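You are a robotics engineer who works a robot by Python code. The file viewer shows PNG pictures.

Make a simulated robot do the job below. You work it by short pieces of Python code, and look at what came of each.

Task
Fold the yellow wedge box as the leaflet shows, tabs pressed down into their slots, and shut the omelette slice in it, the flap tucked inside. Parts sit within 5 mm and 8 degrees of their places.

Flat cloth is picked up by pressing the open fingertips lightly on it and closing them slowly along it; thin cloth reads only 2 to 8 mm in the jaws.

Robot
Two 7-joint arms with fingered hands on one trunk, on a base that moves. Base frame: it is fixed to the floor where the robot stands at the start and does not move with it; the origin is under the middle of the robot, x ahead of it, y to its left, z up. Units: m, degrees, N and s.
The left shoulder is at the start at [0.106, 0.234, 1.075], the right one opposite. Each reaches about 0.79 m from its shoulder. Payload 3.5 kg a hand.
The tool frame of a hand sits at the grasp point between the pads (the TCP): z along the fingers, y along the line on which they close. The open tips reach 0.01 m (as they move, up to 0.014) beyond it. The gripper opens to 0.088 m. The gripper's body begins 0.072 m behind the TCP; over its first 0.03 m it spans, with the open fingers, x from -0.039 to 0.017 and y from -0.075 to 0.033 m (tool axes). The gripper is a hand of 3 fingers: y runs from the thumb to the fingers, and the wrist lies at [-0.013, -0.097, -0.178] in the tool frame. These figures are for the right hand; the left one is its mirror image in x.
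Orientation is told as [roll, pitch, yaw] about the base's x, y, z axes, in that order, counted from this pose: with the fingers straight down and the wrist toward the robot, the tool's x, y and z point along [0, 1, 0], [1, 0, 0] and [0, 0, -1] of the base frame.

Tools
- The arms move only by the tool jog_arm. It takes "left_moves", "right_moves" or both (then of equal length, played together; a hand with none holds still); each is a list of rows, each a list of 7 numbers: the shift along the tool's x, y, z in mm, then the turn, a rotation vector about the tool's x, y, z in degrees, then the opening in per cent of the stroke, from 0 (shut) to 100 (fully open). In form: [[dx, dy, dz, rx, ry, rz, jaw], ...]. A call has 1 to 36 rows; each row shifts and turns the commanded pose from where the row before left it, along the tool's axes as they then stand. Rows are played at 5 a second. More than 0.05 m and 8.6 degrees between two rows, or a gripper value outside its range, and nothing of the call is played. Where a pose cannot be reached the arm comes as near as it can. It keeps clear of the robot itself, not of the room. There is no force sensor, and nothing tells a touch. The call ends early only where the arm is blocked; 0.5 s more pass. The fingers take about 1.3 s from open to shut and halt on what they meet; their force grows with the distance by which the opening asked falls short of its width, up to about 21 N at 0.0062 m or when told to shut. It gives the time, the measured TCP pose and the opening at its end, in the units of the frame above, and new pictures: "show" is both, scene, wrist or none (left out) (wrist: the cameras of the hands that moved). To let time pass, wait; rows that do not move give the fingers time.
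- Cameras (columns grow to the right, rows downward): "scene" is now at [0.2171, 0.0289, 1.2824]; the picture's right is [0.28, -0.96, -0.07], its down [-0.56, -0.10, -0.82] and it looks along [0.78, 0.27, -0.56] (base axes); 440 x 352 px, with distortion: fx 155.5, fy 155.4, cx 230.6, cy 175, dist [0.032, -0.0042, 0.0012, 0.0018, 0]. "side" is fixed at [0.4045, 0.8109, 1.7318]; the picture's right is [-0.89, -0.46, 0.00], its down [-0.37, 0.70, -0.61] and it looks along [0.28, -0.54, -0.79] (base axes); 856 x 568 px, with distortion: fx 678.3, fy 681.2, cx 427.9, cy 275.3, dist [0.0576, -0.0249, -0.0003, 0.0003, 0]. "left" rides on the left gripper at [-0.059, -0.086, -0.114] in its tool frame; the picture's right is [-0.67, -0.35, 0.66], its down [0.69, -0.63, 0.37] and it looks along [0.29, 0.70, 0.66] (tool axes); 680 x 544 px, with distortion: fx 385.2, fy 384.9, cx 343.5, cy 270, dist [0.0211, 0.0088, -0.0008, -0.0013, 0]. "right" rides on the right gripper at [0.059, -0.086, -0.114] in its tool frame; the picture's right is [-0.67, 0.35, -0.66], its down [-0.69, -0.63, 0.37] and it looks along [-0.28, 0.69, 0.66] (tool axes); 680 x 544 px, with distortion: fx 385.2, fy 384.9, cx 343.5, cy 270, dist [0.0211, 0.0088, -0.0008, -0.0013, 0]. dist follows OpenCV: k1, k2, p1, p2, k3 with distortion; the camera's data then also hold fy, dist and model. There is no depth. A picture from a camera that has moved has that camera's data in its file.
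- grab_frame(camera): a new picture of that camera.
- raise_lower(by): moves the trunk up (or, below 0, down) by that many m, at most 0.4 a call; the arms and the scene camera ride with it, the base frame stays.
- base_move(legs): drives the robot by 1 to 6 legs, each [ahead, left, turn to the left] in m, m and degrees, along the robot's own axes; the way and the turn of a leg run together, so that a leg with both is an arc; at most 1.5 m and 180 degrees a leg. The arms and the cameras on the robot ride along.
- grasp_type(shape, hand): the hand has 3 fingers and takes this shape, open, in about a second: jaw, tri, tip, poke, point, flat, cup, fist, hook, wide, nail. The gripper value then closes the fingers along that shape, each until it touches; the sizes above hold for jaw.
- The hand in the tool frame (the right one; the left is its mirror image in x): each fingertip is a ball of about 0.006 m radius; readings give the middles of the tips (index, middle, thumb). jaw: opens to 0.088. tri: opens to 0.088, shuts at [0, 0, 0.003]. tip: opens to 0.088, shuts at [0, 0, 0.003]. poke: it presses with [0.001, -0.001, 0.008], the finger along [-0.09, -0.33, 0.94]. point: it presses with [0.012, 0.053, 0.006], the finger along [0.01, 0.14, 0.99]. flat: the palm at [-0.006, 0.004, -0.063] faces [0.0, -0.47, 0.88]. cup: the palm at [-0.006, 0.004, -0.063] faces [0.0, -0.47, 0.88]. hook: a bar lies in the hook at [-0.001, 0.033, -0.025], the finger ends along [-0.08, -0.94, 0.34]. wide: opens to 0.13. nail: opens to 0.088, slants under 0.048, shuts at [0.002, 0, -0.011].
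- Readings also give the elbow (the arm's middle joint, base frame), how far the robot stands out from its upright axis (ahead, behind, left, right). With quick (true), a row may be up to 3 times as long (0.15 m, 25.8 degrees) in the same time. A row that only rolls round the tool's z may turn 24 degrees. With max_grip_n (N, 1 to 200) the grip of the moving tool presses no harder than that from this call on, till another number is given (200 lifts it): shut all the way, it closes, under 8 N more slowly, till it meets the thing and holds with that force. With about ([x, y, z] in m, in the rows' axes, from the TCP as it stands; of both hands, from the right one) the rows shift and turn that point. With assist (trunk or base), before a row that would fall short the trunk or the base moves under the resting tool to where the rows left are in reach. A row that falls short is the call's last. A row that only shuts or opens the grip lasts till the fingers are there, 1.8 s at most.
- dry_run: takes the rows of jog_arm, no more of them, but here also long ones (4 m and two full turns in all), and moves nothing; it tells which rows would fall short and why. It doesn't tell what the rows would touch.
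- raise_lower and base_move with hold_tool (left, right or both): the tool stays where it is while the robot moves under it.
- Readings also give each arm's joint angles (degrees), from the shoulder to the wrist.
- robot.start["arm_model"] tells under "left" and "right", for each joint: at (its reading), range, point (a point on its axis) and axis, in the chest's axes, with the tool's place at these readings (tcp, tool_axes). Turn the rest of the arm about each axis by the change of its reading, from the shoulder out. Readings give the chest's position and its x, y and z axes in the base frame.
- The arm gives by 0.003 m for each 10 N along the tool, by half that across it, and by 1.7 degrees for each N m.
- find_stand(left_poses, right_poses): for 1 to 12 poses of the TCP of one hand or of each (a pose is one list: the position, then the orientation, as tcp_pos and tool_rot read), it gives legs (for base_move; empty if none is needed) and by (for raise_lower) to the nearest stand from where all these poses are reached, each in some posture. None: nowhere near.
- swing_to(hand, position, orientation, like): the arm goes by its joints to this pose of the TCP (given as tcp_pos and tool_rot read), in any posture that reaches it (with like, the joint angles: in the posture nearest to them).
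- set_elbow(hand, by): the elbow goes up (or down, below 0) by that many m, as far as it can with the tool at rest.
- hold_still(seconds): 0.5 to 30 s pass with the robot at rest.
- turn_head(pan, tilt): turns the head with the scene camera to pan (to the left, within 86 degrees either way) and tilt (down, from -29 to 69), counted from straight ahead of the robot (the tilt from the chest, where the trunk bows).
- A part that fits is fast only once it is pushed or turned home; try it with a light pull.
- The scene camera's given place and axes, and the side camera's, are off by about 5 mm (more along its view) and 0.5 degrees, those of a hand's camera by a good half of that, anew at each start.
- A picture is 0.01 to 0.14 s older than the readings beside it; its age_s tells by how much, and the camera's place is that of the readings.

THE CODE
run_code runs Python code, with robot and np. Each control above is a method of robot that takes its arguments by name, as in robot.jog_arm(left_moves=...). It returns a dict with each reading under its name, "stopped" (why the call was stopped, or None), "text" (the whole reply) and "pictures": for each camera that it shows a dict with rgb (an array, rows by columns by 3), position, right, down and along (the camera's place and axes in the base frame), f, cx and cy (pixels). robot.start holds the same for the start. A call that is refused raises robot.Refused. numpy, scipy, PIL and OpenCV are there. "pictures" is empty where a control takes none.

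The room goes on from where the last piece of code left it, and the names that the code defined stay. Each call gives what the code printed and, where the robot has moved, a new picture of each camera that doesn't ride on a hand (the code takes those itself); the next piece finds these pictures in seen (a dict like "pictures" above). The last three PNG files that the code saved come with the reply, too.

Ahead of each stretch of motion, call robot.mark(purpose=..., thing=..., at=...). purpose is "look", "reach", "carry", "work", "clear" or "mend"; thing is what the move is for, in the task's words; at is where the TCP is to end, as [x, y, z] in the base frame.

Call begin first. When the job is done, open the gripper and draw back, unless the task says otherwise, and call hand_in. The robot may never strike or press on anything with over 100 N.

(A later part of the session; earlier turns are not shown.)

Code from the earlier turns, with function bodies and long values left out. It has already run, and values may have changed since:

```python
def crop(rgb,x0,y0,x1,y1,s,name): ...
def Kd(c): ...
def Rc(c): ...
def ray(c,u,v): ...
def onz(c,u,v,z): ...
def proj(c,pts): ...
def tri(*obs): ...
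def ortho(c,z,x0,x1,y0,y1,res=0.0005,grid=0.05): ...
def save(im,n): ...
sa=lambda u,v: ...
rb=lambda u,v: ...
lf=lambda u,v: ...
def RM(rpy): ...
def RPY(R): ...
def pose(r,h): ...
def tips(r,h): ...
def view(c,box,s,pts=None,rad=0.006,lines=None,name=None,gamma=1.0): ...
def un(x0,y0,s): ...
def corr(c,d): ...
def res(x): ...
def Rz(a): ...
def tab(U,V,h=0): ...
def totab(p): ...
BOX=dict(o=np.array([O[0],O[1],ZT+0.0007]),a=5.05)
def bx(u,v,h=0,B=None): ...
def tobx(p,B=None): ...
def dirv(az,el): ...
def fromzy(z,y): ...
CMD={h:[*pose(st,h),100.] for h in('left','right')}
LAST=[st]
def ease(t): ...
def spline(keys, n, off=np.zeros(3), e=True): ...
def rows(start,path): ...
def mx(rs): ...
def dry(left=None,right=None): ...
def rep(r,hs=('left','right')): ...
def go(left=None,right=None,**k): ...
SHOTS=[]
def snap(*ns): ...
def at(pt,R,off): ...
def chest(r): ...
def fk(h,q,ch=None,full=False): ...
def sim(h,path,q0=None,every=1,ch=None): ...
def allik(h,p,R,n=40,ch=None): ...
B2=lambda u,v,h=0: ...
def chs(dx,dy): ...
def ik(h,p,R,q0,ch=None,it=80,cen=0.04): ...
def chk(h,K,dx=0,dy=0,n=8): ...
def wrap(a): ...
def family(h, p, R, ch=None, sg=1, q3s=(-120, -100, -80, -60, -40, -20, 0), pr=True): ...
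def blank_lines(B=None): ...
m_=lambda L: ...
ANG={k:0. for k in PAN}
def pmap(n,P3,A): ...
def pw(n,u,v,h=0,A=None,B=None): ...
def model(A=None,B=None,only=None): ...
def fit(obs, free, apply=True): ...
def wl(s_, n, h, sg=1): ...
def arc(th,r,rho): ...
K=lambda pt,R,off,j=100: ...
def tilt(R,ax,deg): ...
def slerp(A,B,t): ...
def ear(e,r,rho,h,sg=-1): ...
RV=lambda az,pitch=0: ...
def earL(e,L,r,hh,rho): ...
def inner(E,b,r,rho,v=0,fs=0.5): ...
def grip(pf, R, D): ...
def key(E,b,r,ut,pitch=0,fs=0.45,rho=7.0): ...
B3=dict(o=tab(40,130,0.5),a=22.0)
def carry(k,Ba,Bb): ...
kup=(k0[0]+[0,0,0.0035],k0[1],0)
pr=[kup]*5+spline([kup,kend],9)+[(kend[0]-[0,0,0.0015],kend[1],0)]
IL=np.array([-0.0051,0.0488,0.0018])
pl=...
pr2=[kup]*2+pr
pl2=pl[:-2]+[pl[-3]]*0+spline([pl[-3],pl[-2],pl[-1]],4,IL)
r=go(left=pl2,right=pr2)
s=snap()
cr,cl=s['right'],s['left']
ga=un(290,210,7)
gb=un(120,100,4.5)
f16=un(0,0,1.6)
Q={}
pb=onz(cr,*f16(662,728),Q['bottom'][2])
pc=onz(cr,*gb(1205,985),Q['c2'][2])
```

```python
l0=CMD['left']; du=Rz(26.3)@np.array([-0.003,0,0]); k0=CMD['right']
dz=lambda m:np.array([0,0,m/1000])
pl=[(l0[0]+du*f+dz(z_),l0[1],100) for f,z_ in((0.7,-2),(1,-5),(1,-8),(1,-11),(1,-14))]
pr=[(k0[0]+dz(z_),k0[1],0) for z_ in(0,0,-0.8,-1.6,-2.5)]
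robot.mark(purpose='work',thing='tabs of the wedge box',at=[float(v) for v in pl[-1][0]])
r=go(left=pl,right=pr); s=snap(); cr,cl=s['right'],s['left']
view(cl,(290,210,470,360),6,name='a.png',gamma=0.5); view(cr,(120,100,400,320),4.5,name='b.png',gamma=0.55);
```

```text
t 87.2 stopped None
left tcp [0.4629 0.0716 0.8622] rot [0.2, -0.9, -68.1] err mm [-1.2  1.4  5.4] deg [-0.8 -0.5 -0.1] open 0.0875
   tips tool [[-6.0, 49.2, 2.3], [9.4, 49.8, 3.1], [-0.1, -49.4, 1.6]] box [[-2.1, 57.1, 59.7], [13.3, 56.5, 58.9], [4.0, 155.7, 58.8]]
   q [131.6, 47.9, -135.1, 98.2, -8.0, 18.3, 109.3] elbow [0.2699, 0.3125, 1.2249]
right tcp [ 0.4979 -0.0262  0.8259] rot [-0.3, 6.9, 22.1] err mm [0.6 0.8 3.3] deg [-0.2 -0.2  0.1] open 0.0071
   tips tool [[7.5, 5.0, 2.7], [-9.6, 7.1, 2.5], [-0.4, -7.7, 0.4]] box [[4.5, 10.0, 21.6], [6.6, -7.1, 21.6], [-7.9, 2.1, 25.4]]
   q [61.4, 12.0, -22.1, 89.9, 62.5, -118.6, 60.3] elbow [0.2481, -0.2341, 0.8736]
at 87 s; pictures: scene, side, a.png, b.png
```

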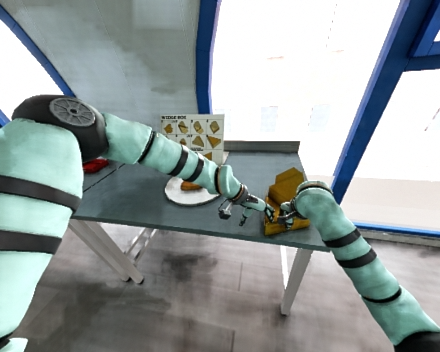

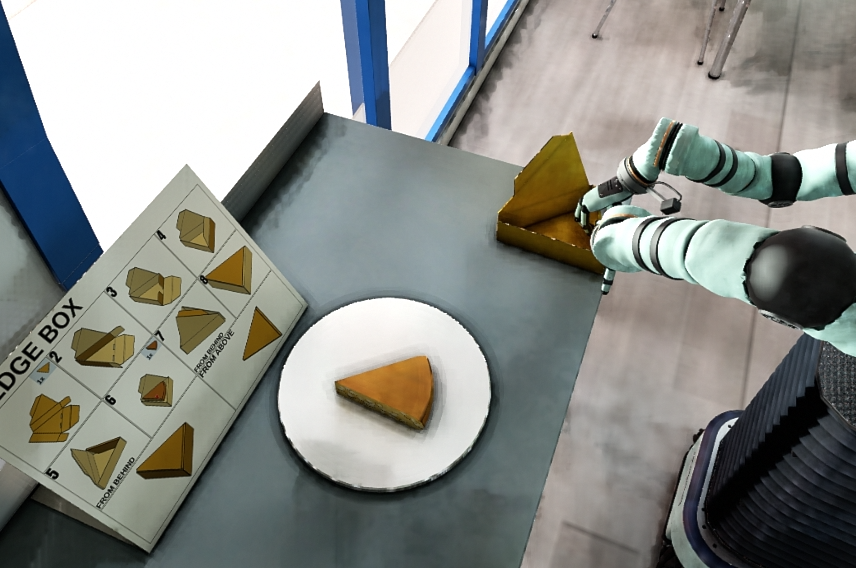

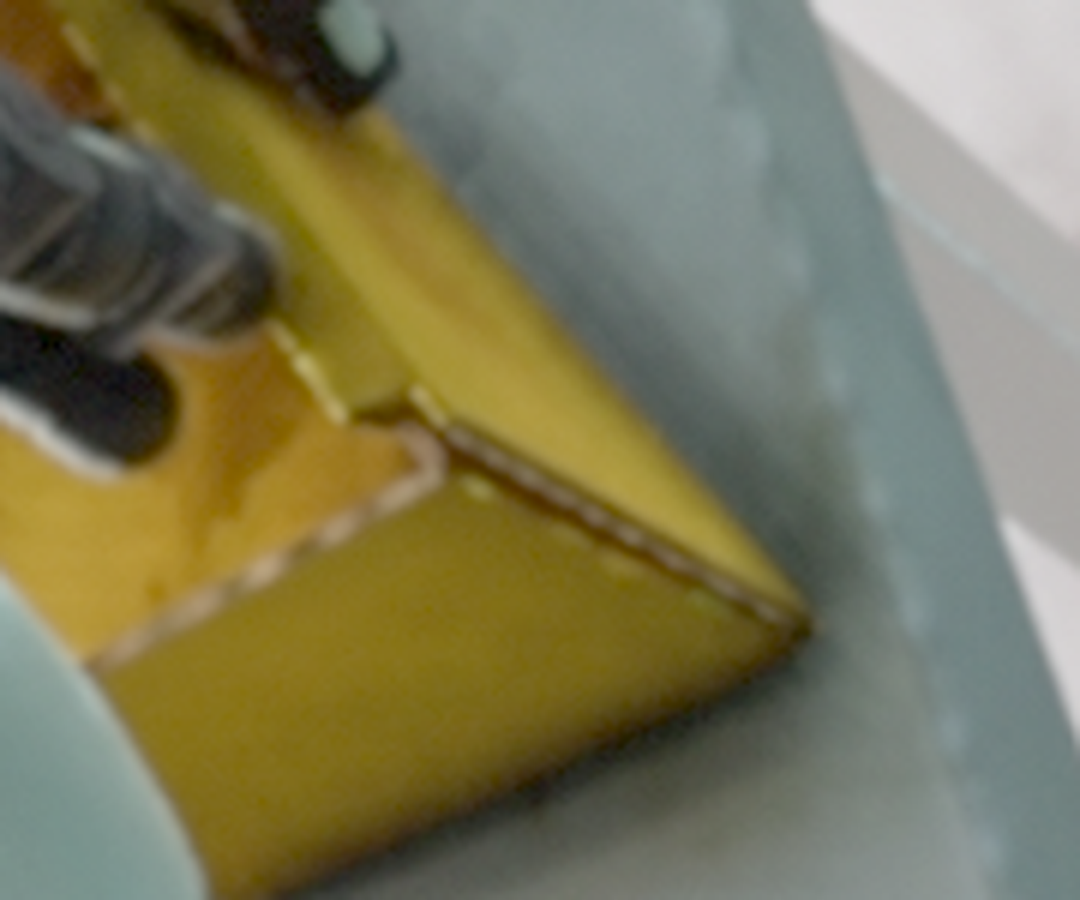

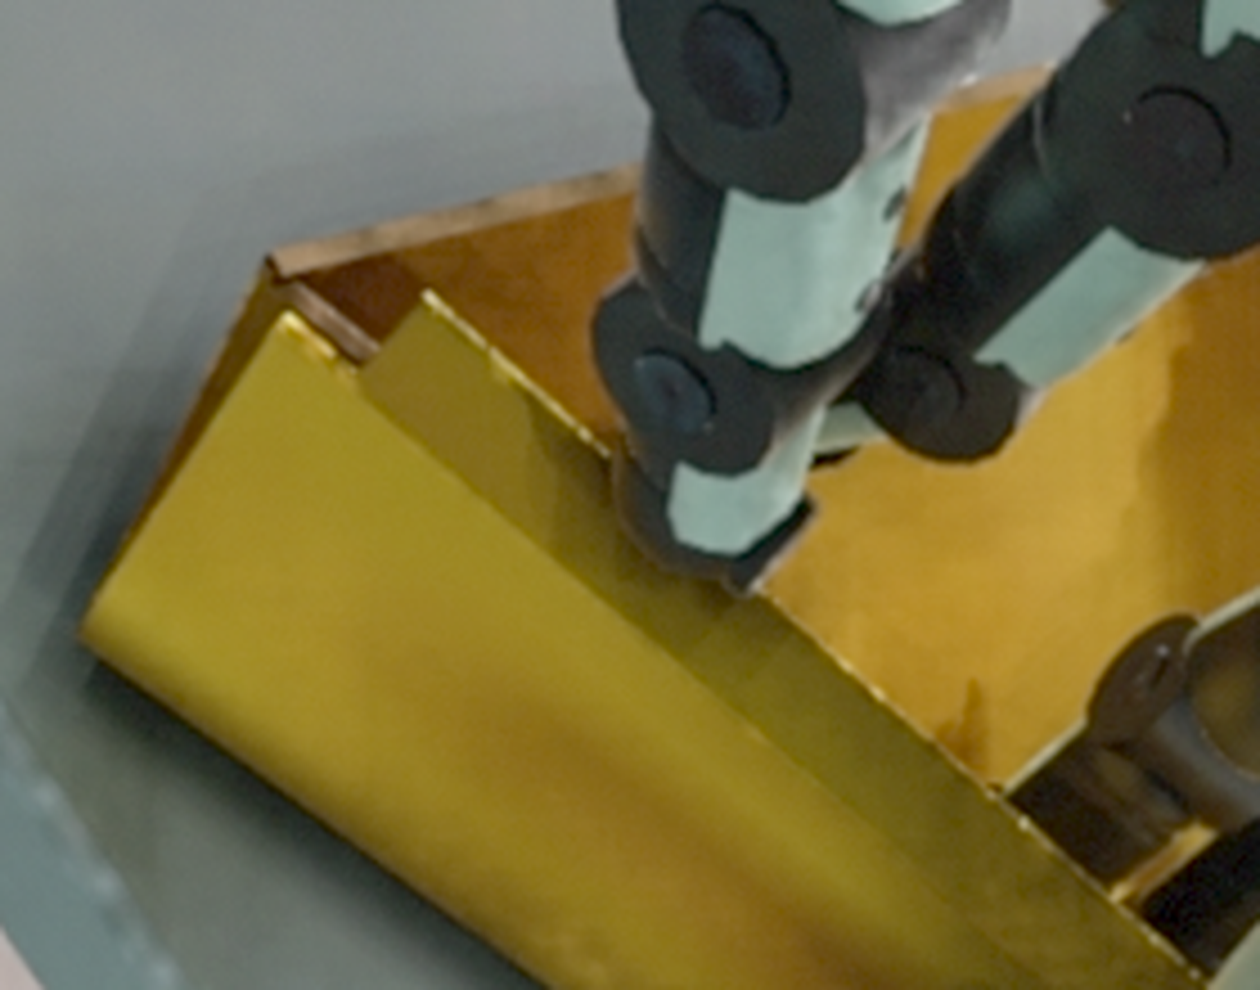

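```python
l0=CMD['left']; k0=CMD['right']
robot.mark(purpose='work',thing='tabs of the wedge box',at=[float(v) for v in l0[0]+dz(-5)])
r=go(right=[k0,k0],max_grip_n=8)
du=Rz(26.3)@np.array([0.001,0,0])
r=go(left=[(l0[0]+du*f+dz(-5*f),l0[1],100) for f in(0.33,0.66,1)]); s=snap(); cr,cl=s['right'],s['left']
view(cl,(290,210,470,360),6,name='a.png',gamma=0.5); view(cr,(120,100,400,320),4.5,name='b.png',gamma=0.55);
```

```text
t 88.1 stopped None
left tcp [0.4633 0.0713 0.8623] rot [0.2, -1.1, -68.0] err mm [-0.8  1.1  5.5] deg [-0.9 -0.6  0. ] open 0.0858
   tips tool [[-6.0, 49.2, 2.3], [9.4, 49.8, 3.1], [-0.1, -49.4, 1.6]] box [[-1.7, 56.7, 59.9], [13.7, 56.0, 59.2], [4.2, 155.3, 58.8]]
   q [131.5, 48.0, -135.0, 98.2, -8.0, 18.3, 109.3] elbow [0.2682, 0.3143, 1.2249]
right tcp [ 0.4975 -0.0252  0.8247] rot [-0.3, 7.0, 22.1] err mm [0.2 1.8 2.1] deg [-0.3 -0.1  0.1] open 0.0087
   tips tool [[5.1, 6.0, 1.8], [-10.0, 8.2, 2.0], [-0.3, -9.3, 0.7]] box [[5.6, 8.7, 21.2], [7.8, -6.4, 20.8], [-9.5, 3.3, 24.1]]
   q [61.4, 12.0, -22.2, 89.8, 62.5, -118.6, 60.2] elbow [0.2481, -0.2341, 0.8736]
t 89.0 stopped None
left tcp [0.4652 0.0714 0.858 ] rot [0.1, -1.5, -68.0] err mm [0.2 0.8 6.2] deg [-1.4 -0.7  0. ] open 0.0875
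   tips tool [[-6.0, 49.2, 2.3], [9.4, 49.8, 3.1], [-0.1, -49.4, 1.6]] box [[0.1, 56.0, 56.0], [15.5, 55.4, 55.2], [6.0, 154.6, 54.1]]
   q [130.7, 48.3, -134.4, 98.0, -7.9, 18.0, 108.8] elbow [0.2699, 0.318, 1.2204]
right tcp [ 0.4972 -0.0254  0.8248] rot [-0.3, 7.0, 22.1] err mm [-0.1  1.6  2.2] deg [-0.3 -0.1  0.1] open 0.0071
   tips tool [[4.2, 6.3, 3.4], [-10.0, 7.6, 3.8], [0.2, -9.3, 1.7]] box [[5.3, 7.7, 19.6], [6.6, -6.5, 19.2], [-10.0, 3.7, 23.2]]
   q [61.3, 12.0, -22.3, 89.7, 62.3, -118.3, 60.1] elbow [0.2481, -0.2341, 0.8736]
at 89 s; pictures: scene, side, a.png, b.png
```

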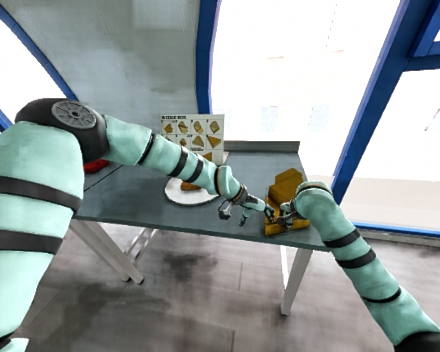

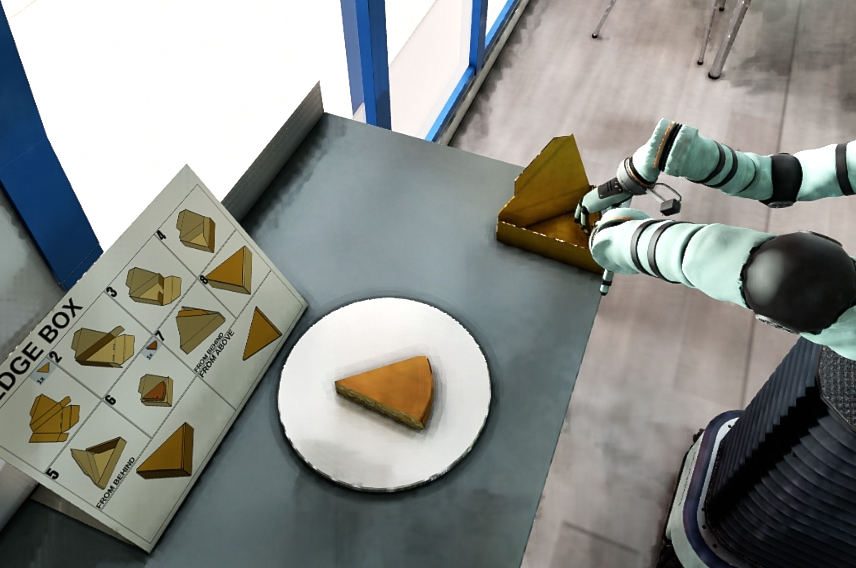

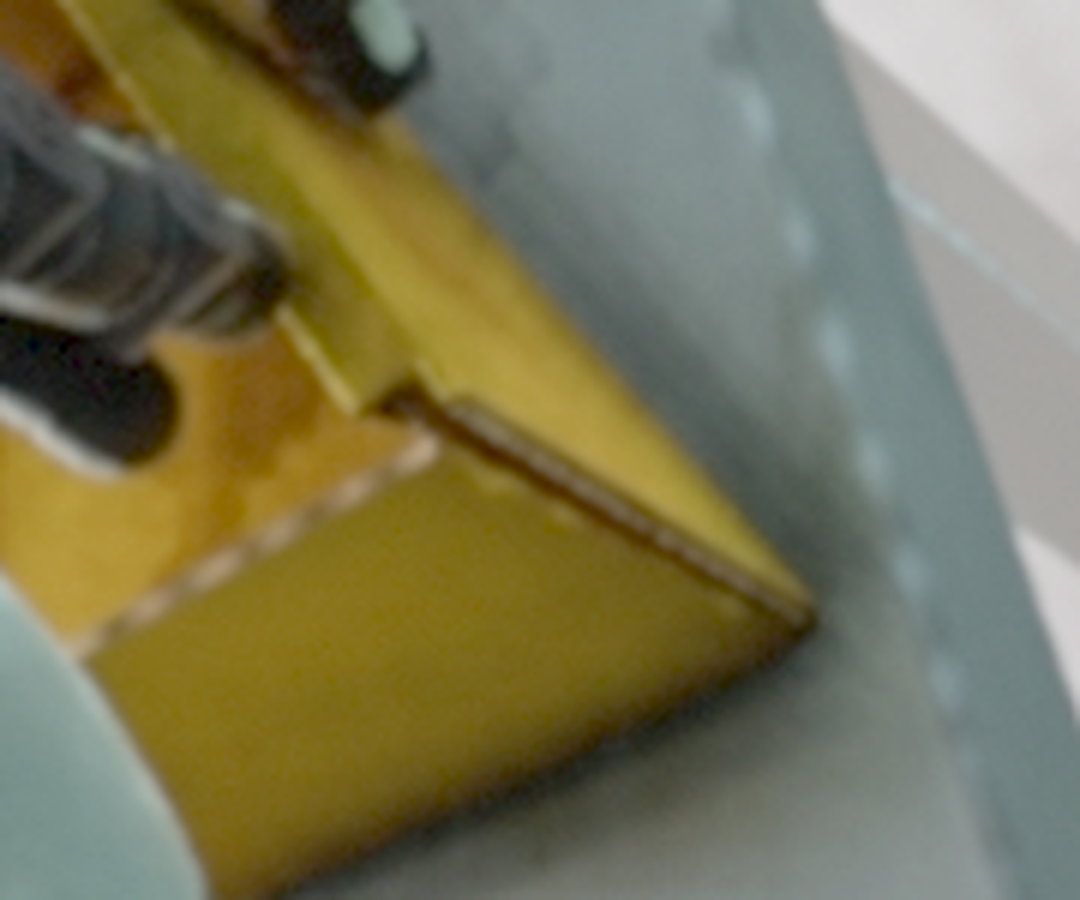

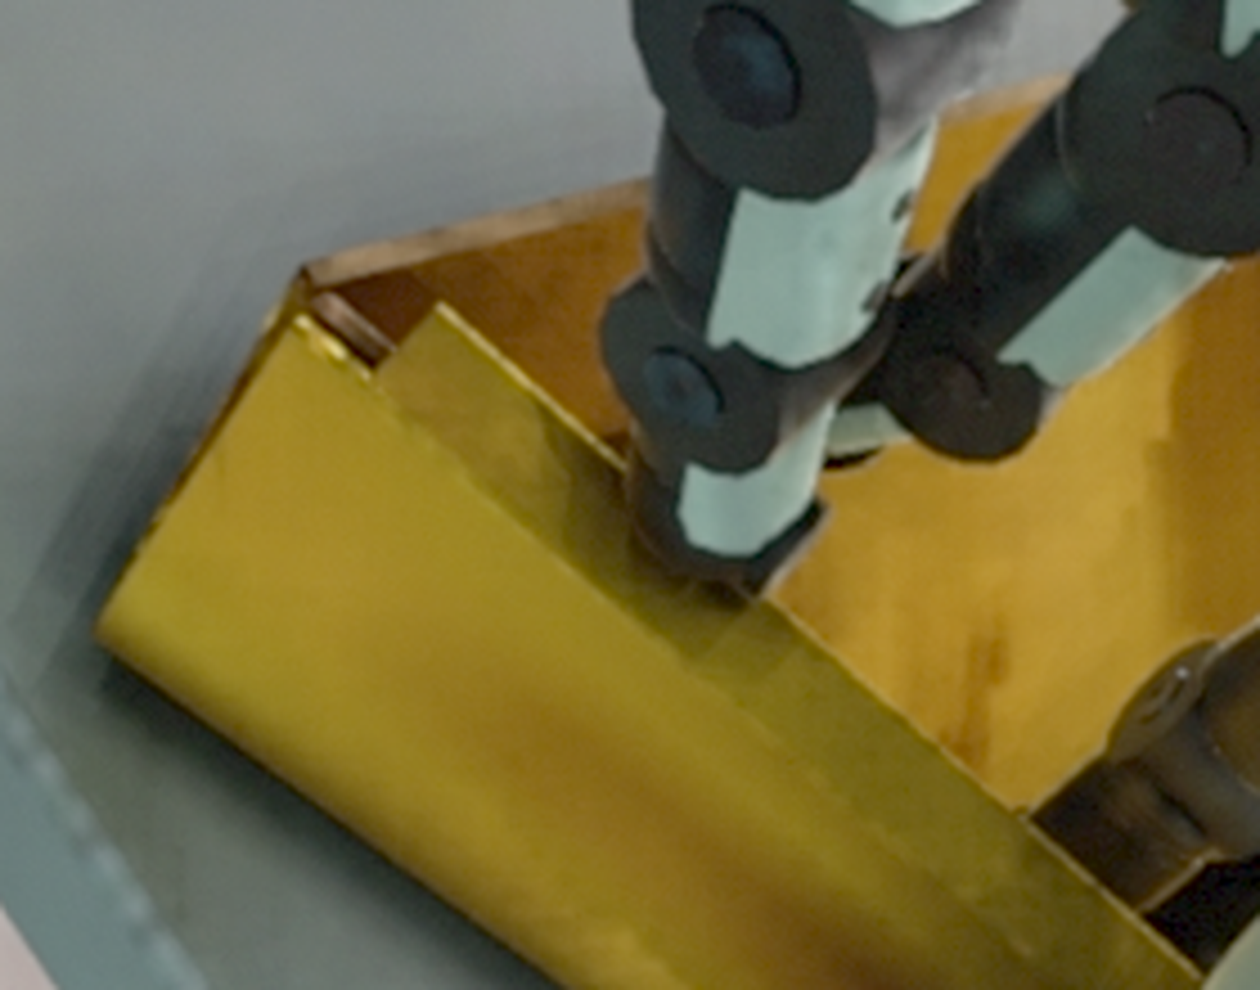

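```python
ga=un(290,210,6)
for nm,a,b in(('c2',ga(356,416),gb(441,303)),('c1',ga(418,370),gb(374,373)),('outer top',ga(462,400),gb(300,314)),('bottom',ga(820,612),gb(96,634)),('Lwall top',ga(440,452),gb(304,268))):
    p,e=tri((cl,*a),(cr,*b)); Q[nm]=p; print(nm,tobx(p).round(1),e)
```

```text
c2 [-2.6 74.1 54.2] [0.0001, 0.0001]
c1 [-8.3 73.6 52.4] [0.0003, 0.0003]
outer top [-9.5 78.7 52.3] [0.0002, 0.0002]
bottom [-9.7 77.9  0.1] [0.0005, 0.0005]
Lwall top [-6.1 80.7 51.7] [0.0002, 0.0002]
at 89 s; pictures: none, as the robot has not moved
```

```python
l0=CMD['left']
robot.mark(purpose='work',thing='tabs of the wedge box',at=[float(v) for v in l0[0]+dz(-4.5)])
r=go(left=[(l0[0]+du*f+dz(-4.5*f),l0[1],100) for f in(0.33,0.66,1)]); s=snap(); cr,cl=s['right'],s['left']
view(cl,(290,210,470,360),6,name='a.png',gamma=0.5); view(cr,(120,100,400,320),4.5,name='b.png',gamma=0.55);
```

```text
t 90.2 stopped None
left tcp [0.4653 0.0714 0.858 ] rot [0.2, -2.1, -68.1] err mm [-0.6  0.3 10.7] deg [-1.9 -1.  -0.1] open 0.0875
   tips tool [[-5.9, 49.0, 1.6], [9.4, 49.8, 3.1], [-0.1, -49.4, 1.6]] box [[0.2, 56.2, 57.2], [15.5, 55.3, 55.8], [6.2, 154.5, 53.6]]
   q [129.6, 48.8, -133.6, 97.8, -8.0, 17.8, 108.1] elbow [0.27, 0.3181, 1.2153]
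right tcp [ 0.4969 -0.0255  0.8247] rot [-0.3, 7.0, 22.1] err mm [-0.4  1.5  2.1] deg [-0.3 -0.1  0.1] open 0.0049
   tips tool [[5.2, 6.5, 3.3], [-8.5, 8.5, 3.1], [0.0, -7.6, 2.3]] box [[5.2, 8.7, 19.6], [7.2, -4.9, 19.6], [-8.7, 3.5, 22.3]]
   q [61.3, 12.0, -22.3, 89.6, 62.3, -118.1, 60.0] elbow [0.2481, -0.2341, 0.8736]
at 90 s; pictures: scene, side, a.png, b.png
```

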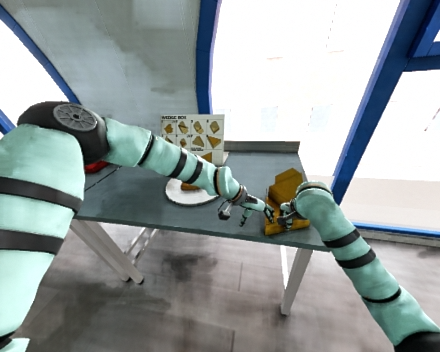

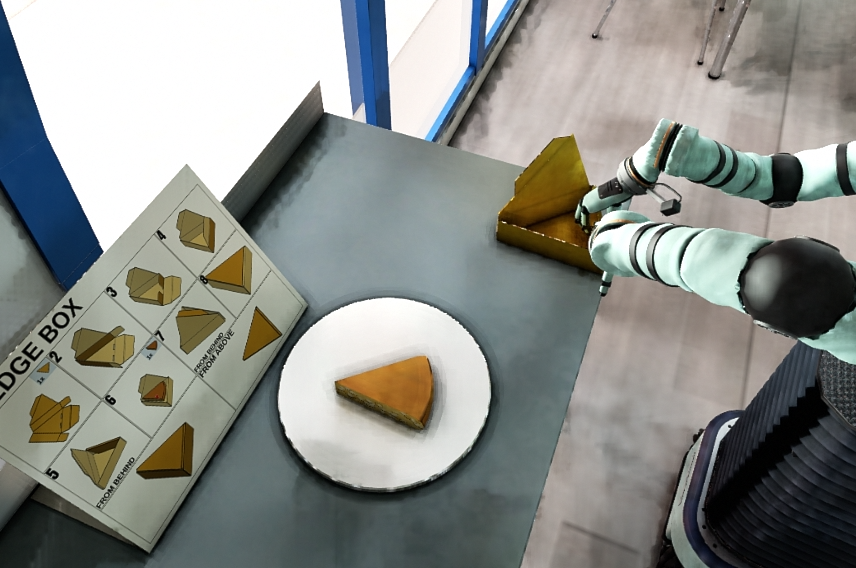

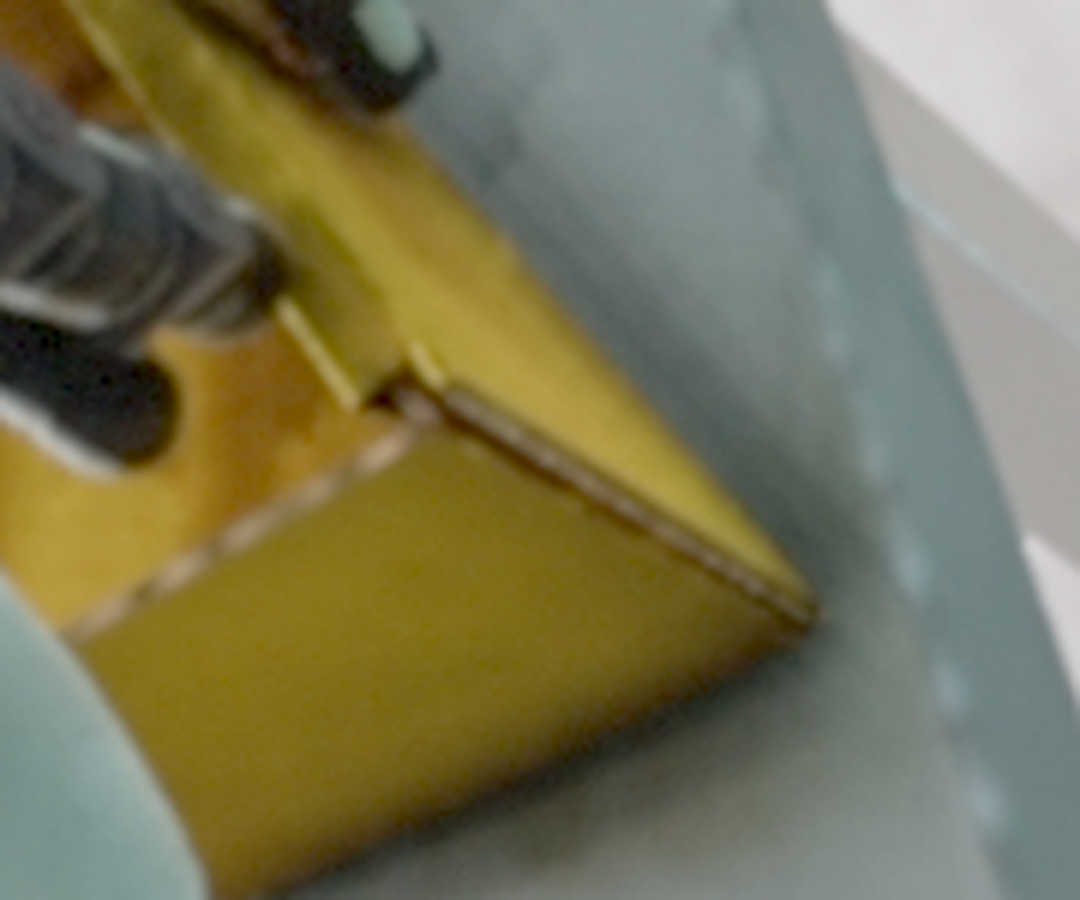

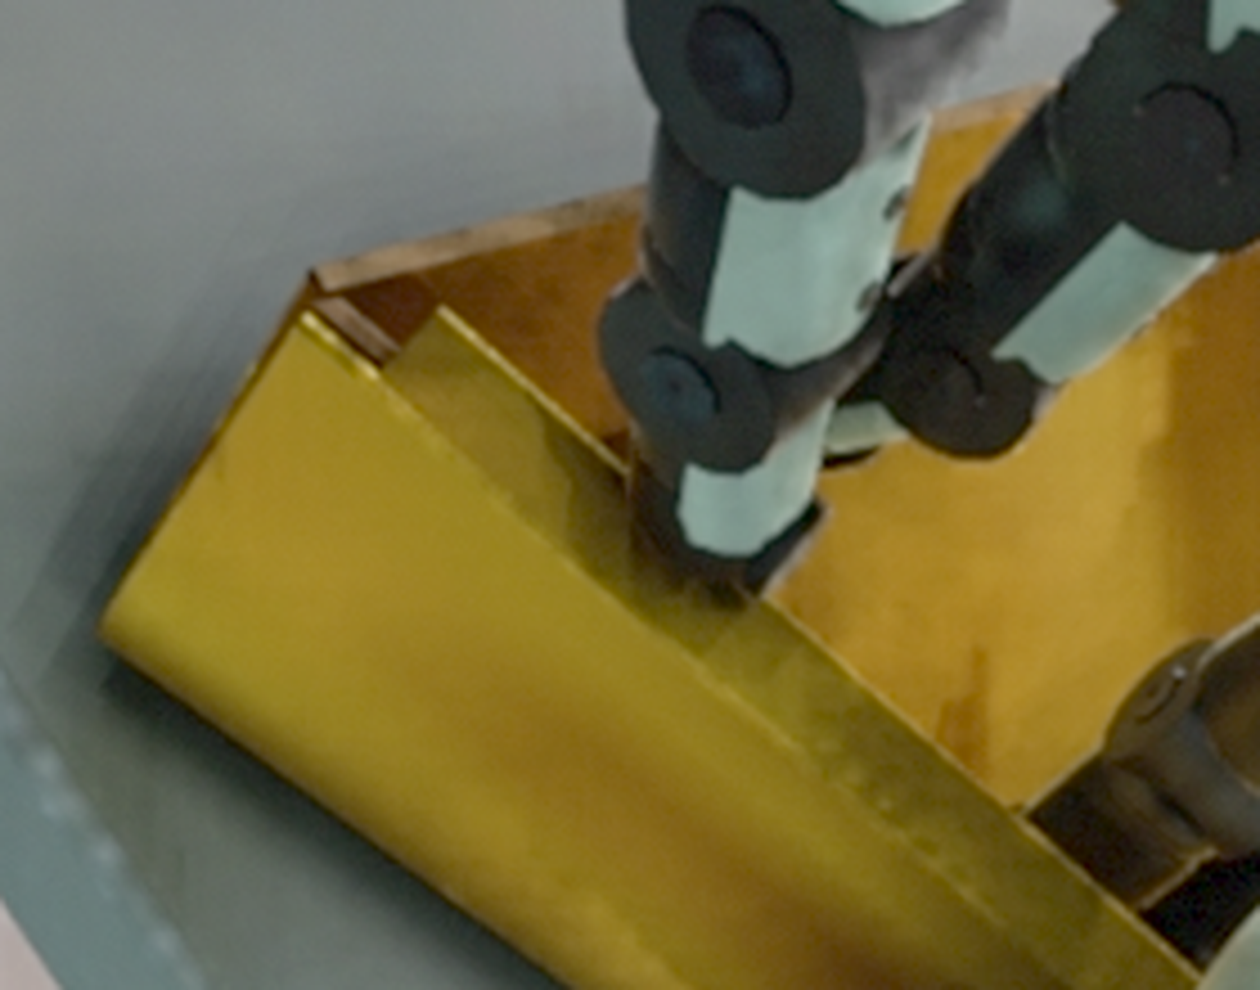

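```python
l0=CMD['left']; k0=CMD['right']
robot.mark(purpose='clear',thing='end wall of the wedge box',at=[float(v) for v in l0[0]+dz(32)])
kr=(k0[0]+dz(2),k0[1],30)
pr=[(k0[0]+dz(1),k0[1],12),(k0[0]+dz(2),k0[1],24),kr,kr]
pl=[l0]*3+spline([l0,(l0[0]+dz(32),l0[1],100)],5)
r=go(left=pl,right=pr,max_grip_n=200); s=snap(); cr,cl=s['right'],s['left']
view(cl,(250,150,500,400),4,name='a.png',gamma=0.5); view(cr,(100,80,600,500),2.5,name='b.png',gamma=0.55); view(s['side'],(480,120,660,300),5,name='c.png',gamma=0.6);
```

```text
t 93.4 stopped None
left tcp [0.4645 0.0709 0.8805] rot [0.2, -0.1, -68.0] err mm [-1.4 -0.2  1.2] deg [-0.  -0.2  0. ] open 0.0875
   tips tool [[-4.8, 49.5, 1.9], [9.4, 49.8, 3.1], [-1.7, -49.9, 1.3]] box [[0.4, 55.6, 77.7], [14.7, 55.3, 76.5], [3.5, 155.0, 78.1]]
   q [135.5, 47.9, -136.9, 98.5, -8.0, 21.1, 110.1] elbow [0.2596, 0.3064, 1.2378]
right tcp [ 0.4978 -0.026   0.8256] rot [-0.2, 7.2, 22.1] err mm [0.5 1.  1. ] deg [-0.3  0.1  0.1] open 0.027
   tips tool [[4.7, 18.7, 3.0], [-9.6, 20.0, 2.8], [-0.3, -19.9, 1.9]] box [[18.0, 7.5, 19.3], [19.3, -6.8, 19.3], [-20.2, 2.4, 25.2]]
   q [61.2, 11.9, -22.2, 90.5, 62.7, -119.3, 60.9] elbow [0.2442, -0.2358, 0.876]
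at 93 s; pictures: scene, side, a.png, b.png, c.png
```

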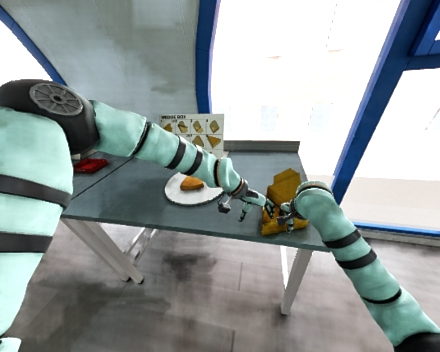

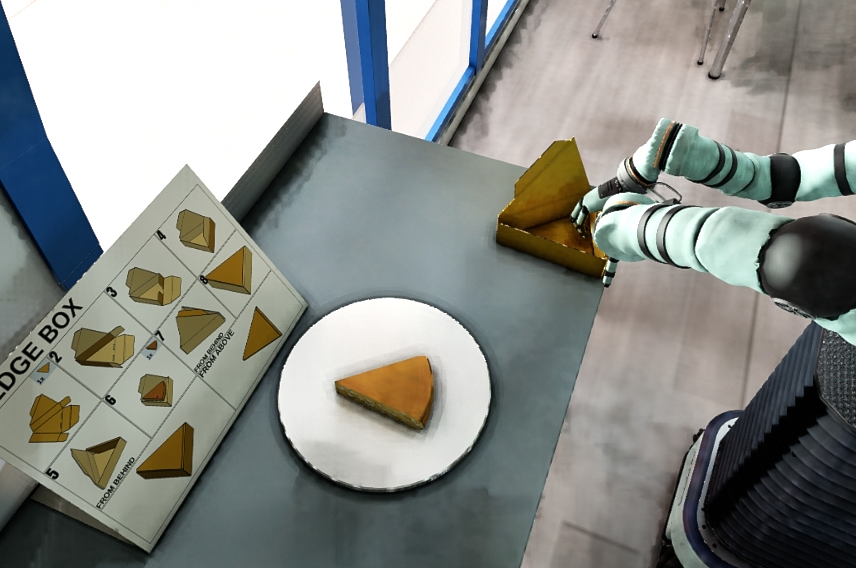

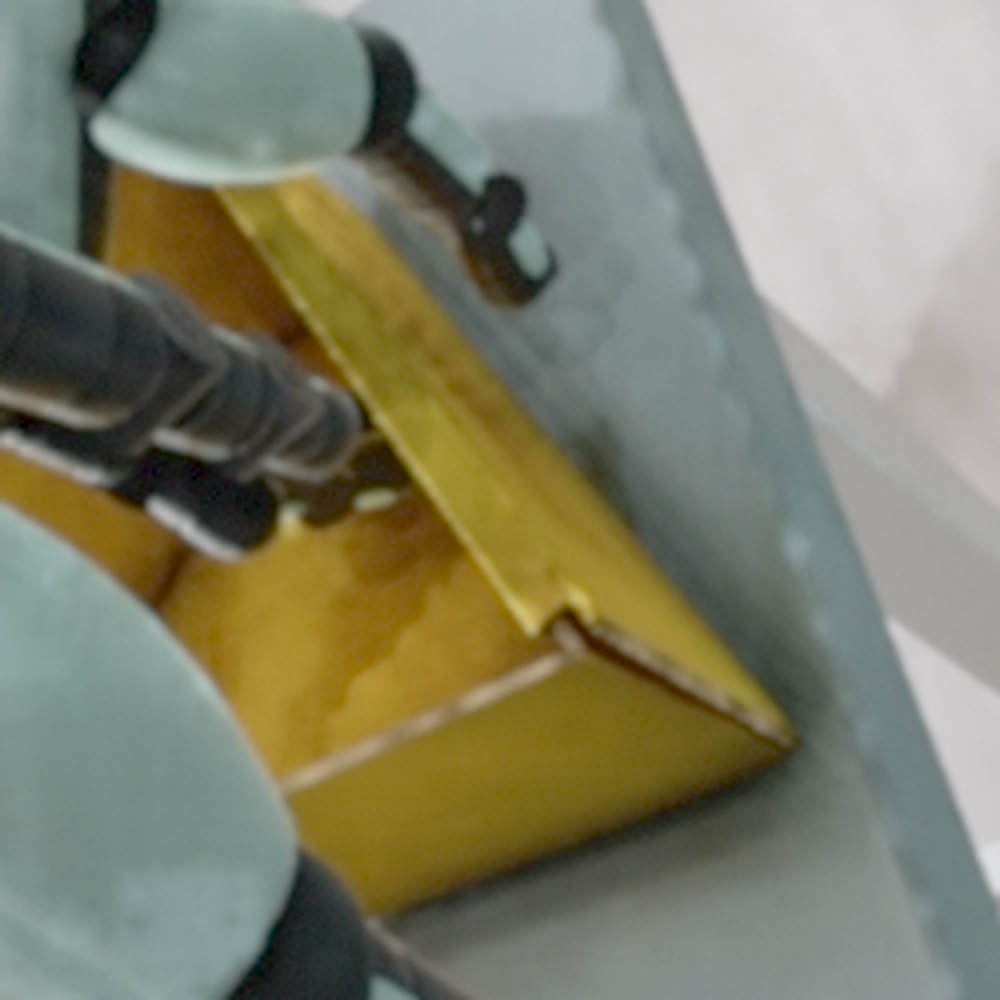

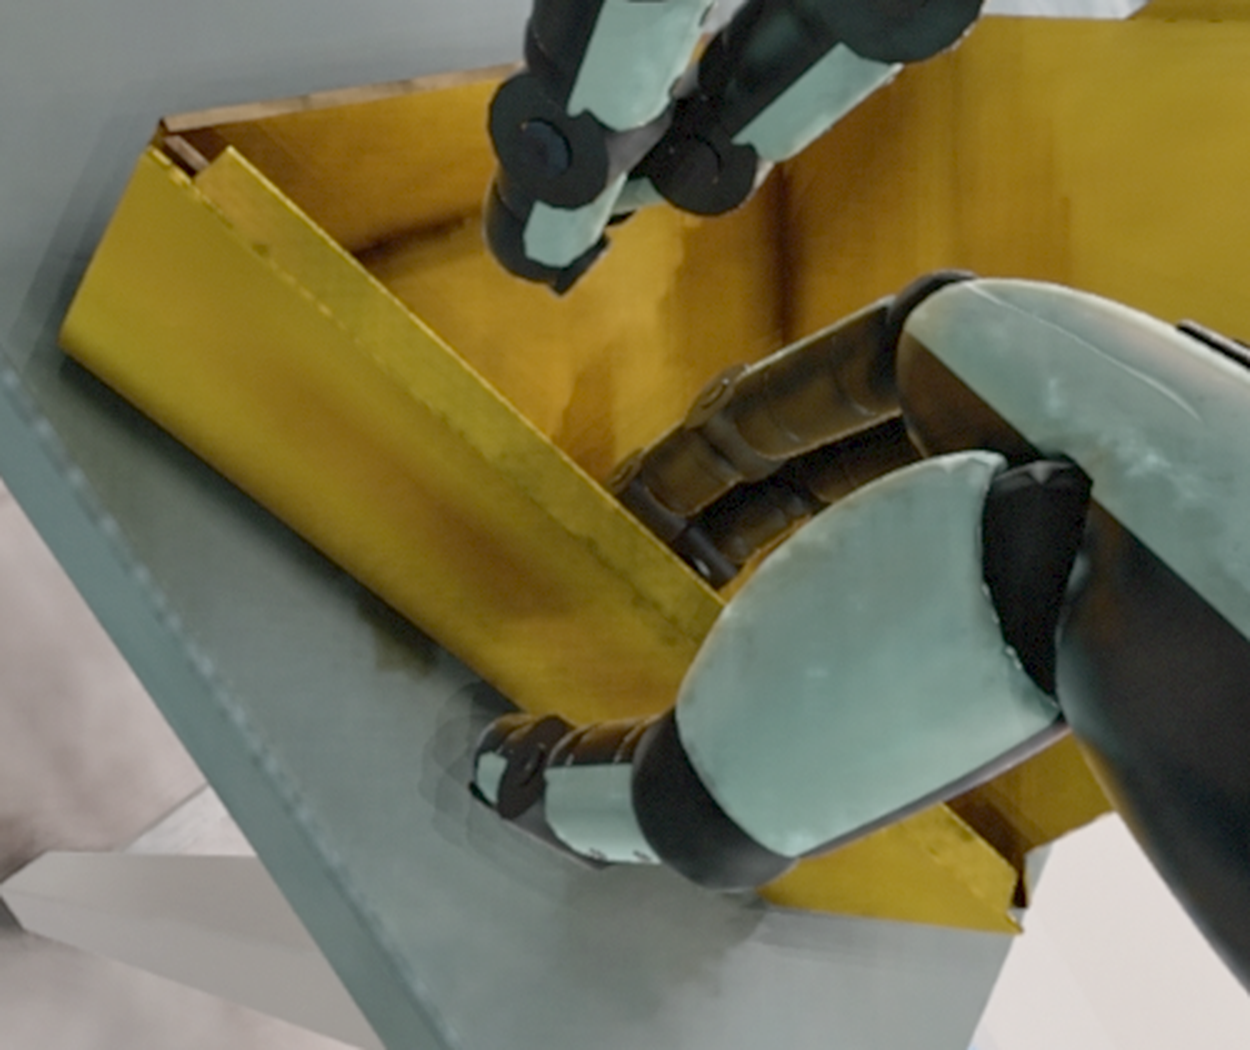

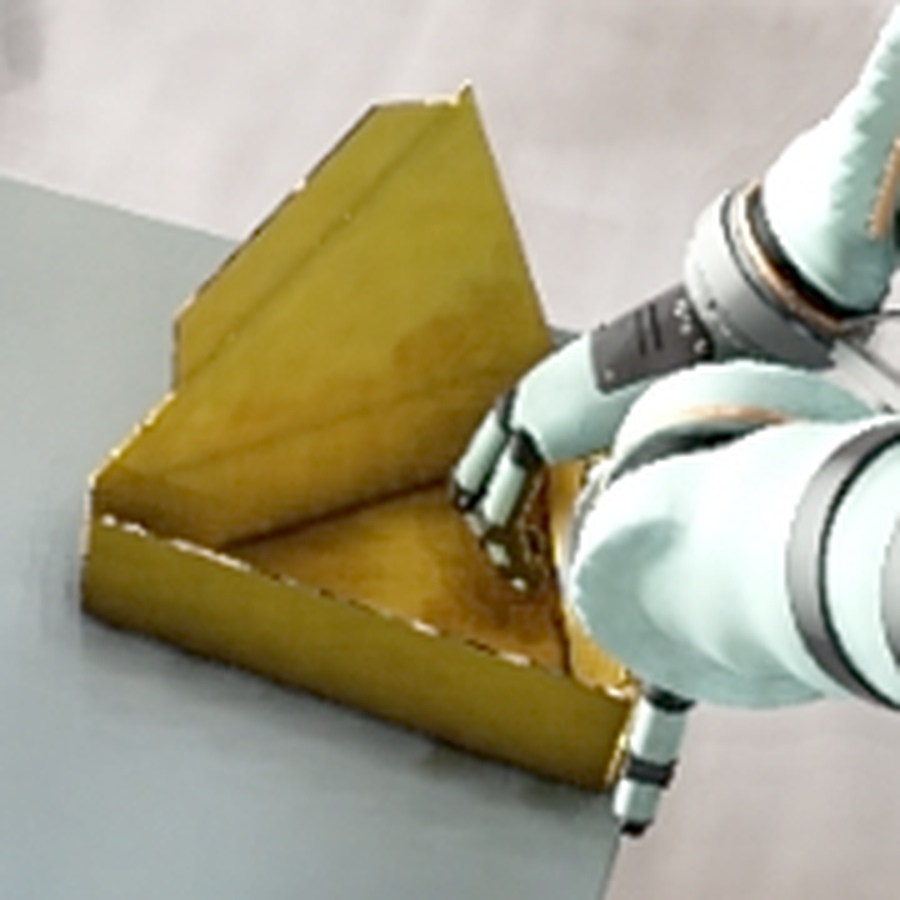

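```python
cand=[]
for i,(sh,rr) in enumerate(SHOTS):
    for n in('left','right'):
        if n in sh:
            uv=proj(sh[n],[0.67,0.385,0.83])[0]
            if 20<uv[0]<660 and 15<uv[1]<520: cand.append((i,n,uv.round(0),sh[n]['position'].round(2)))
for c in cand: print(c)
view(s['side'],(310,330,460,450),8,name='a.png',gamma=0.8); view(SHOTS[0][0]['left'],(250,250,400,370),8,name='b.png',gamma=0.8);
```

```text
(0, 'left', array([319., 290.]), array([0.27, 0.18, 1.2 ]))
(1, 'left', array([319., 290.]), array([0.27, 0.18, 1.2 ]))
(14, 'right', array([243.,  29.]), array([ 0.45, -0.33,  0.88]))
(15, 'right', array([281.,  49.]), array([ 0.41, -0.24,  0.96]))
(16, 'right', array([232.,  26.]), array([ 0.41, -0.17,  0.96]))
(17, 'right', array([338.,  26.]), array([ 0.44, -0.19,  0.96]))
(23, 'right', array([462.,  38.]), array([ 0.32, -0.08,  0.95]))
(24, 'right', array([324., 225.]), array([ 0.24, -0.26,  0.76]))
at 93 s; pictures: a.png, b.png
```

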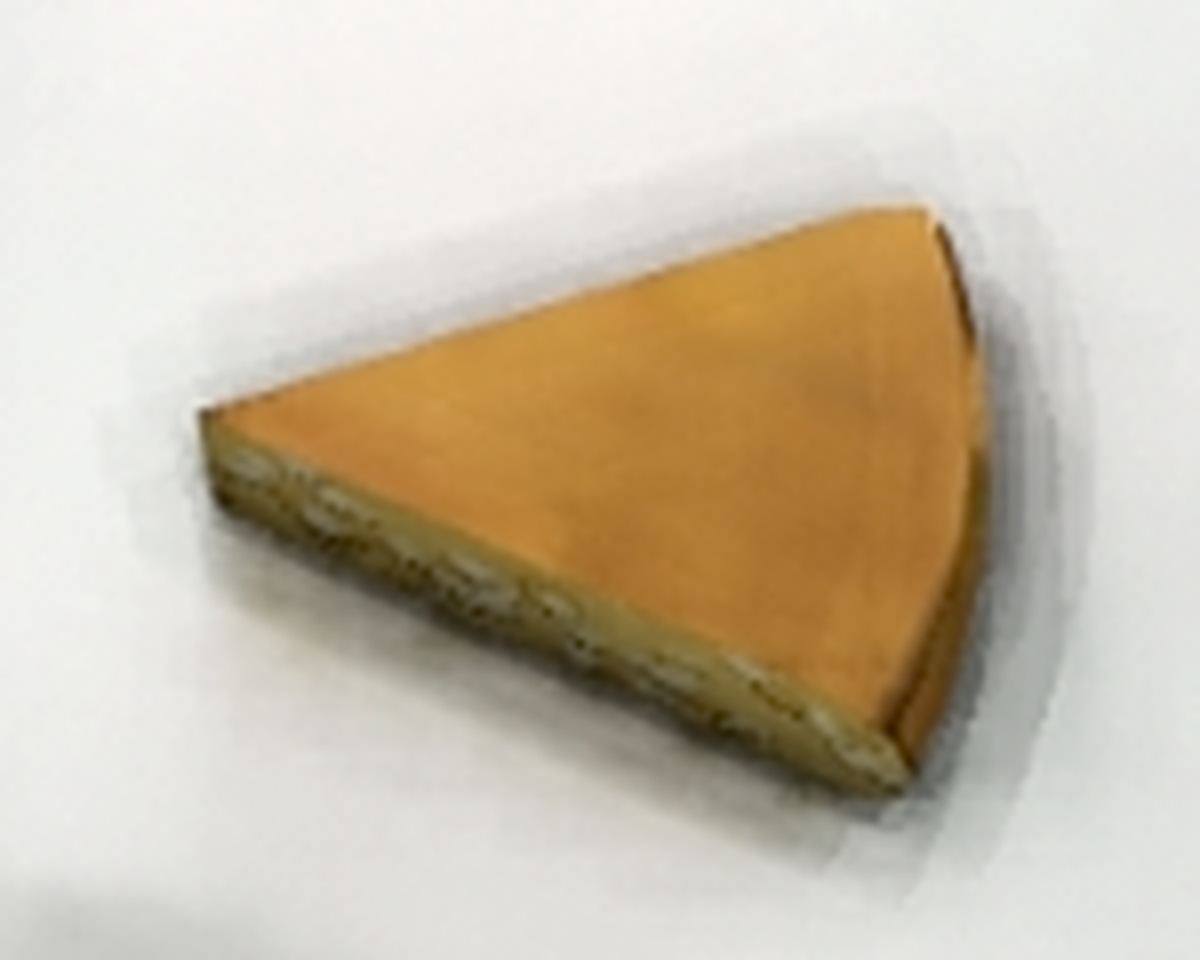

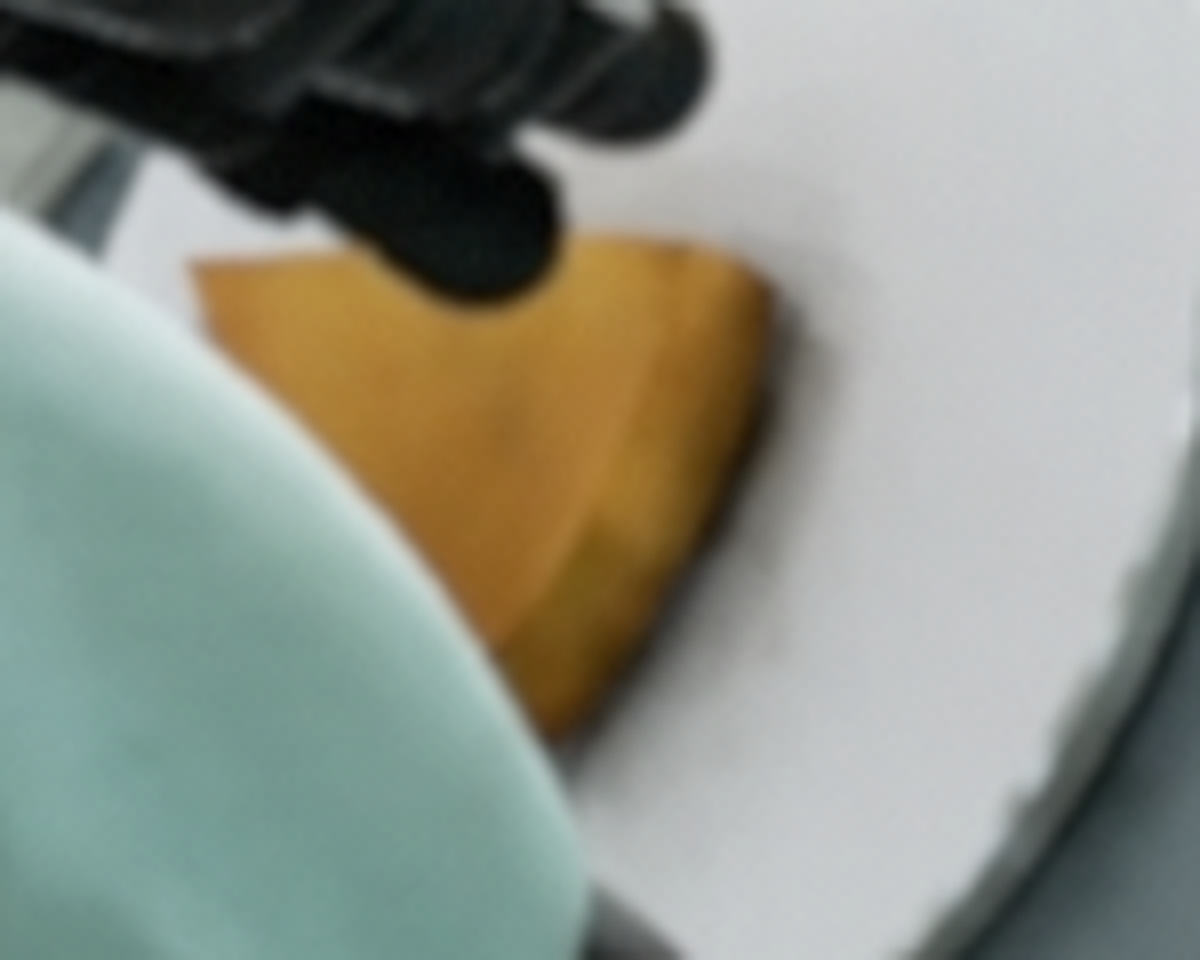

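```python
view(SHOTS[15][0]['right'],(200,0,350,110),8,name='a.png',gamma=0.8); view(SHOTS[14][0]['right'],(170,0,360,70),6,name='b.png',gamma=0.8);
```

```text
at 93 s; pictures: a.png, b.png
```

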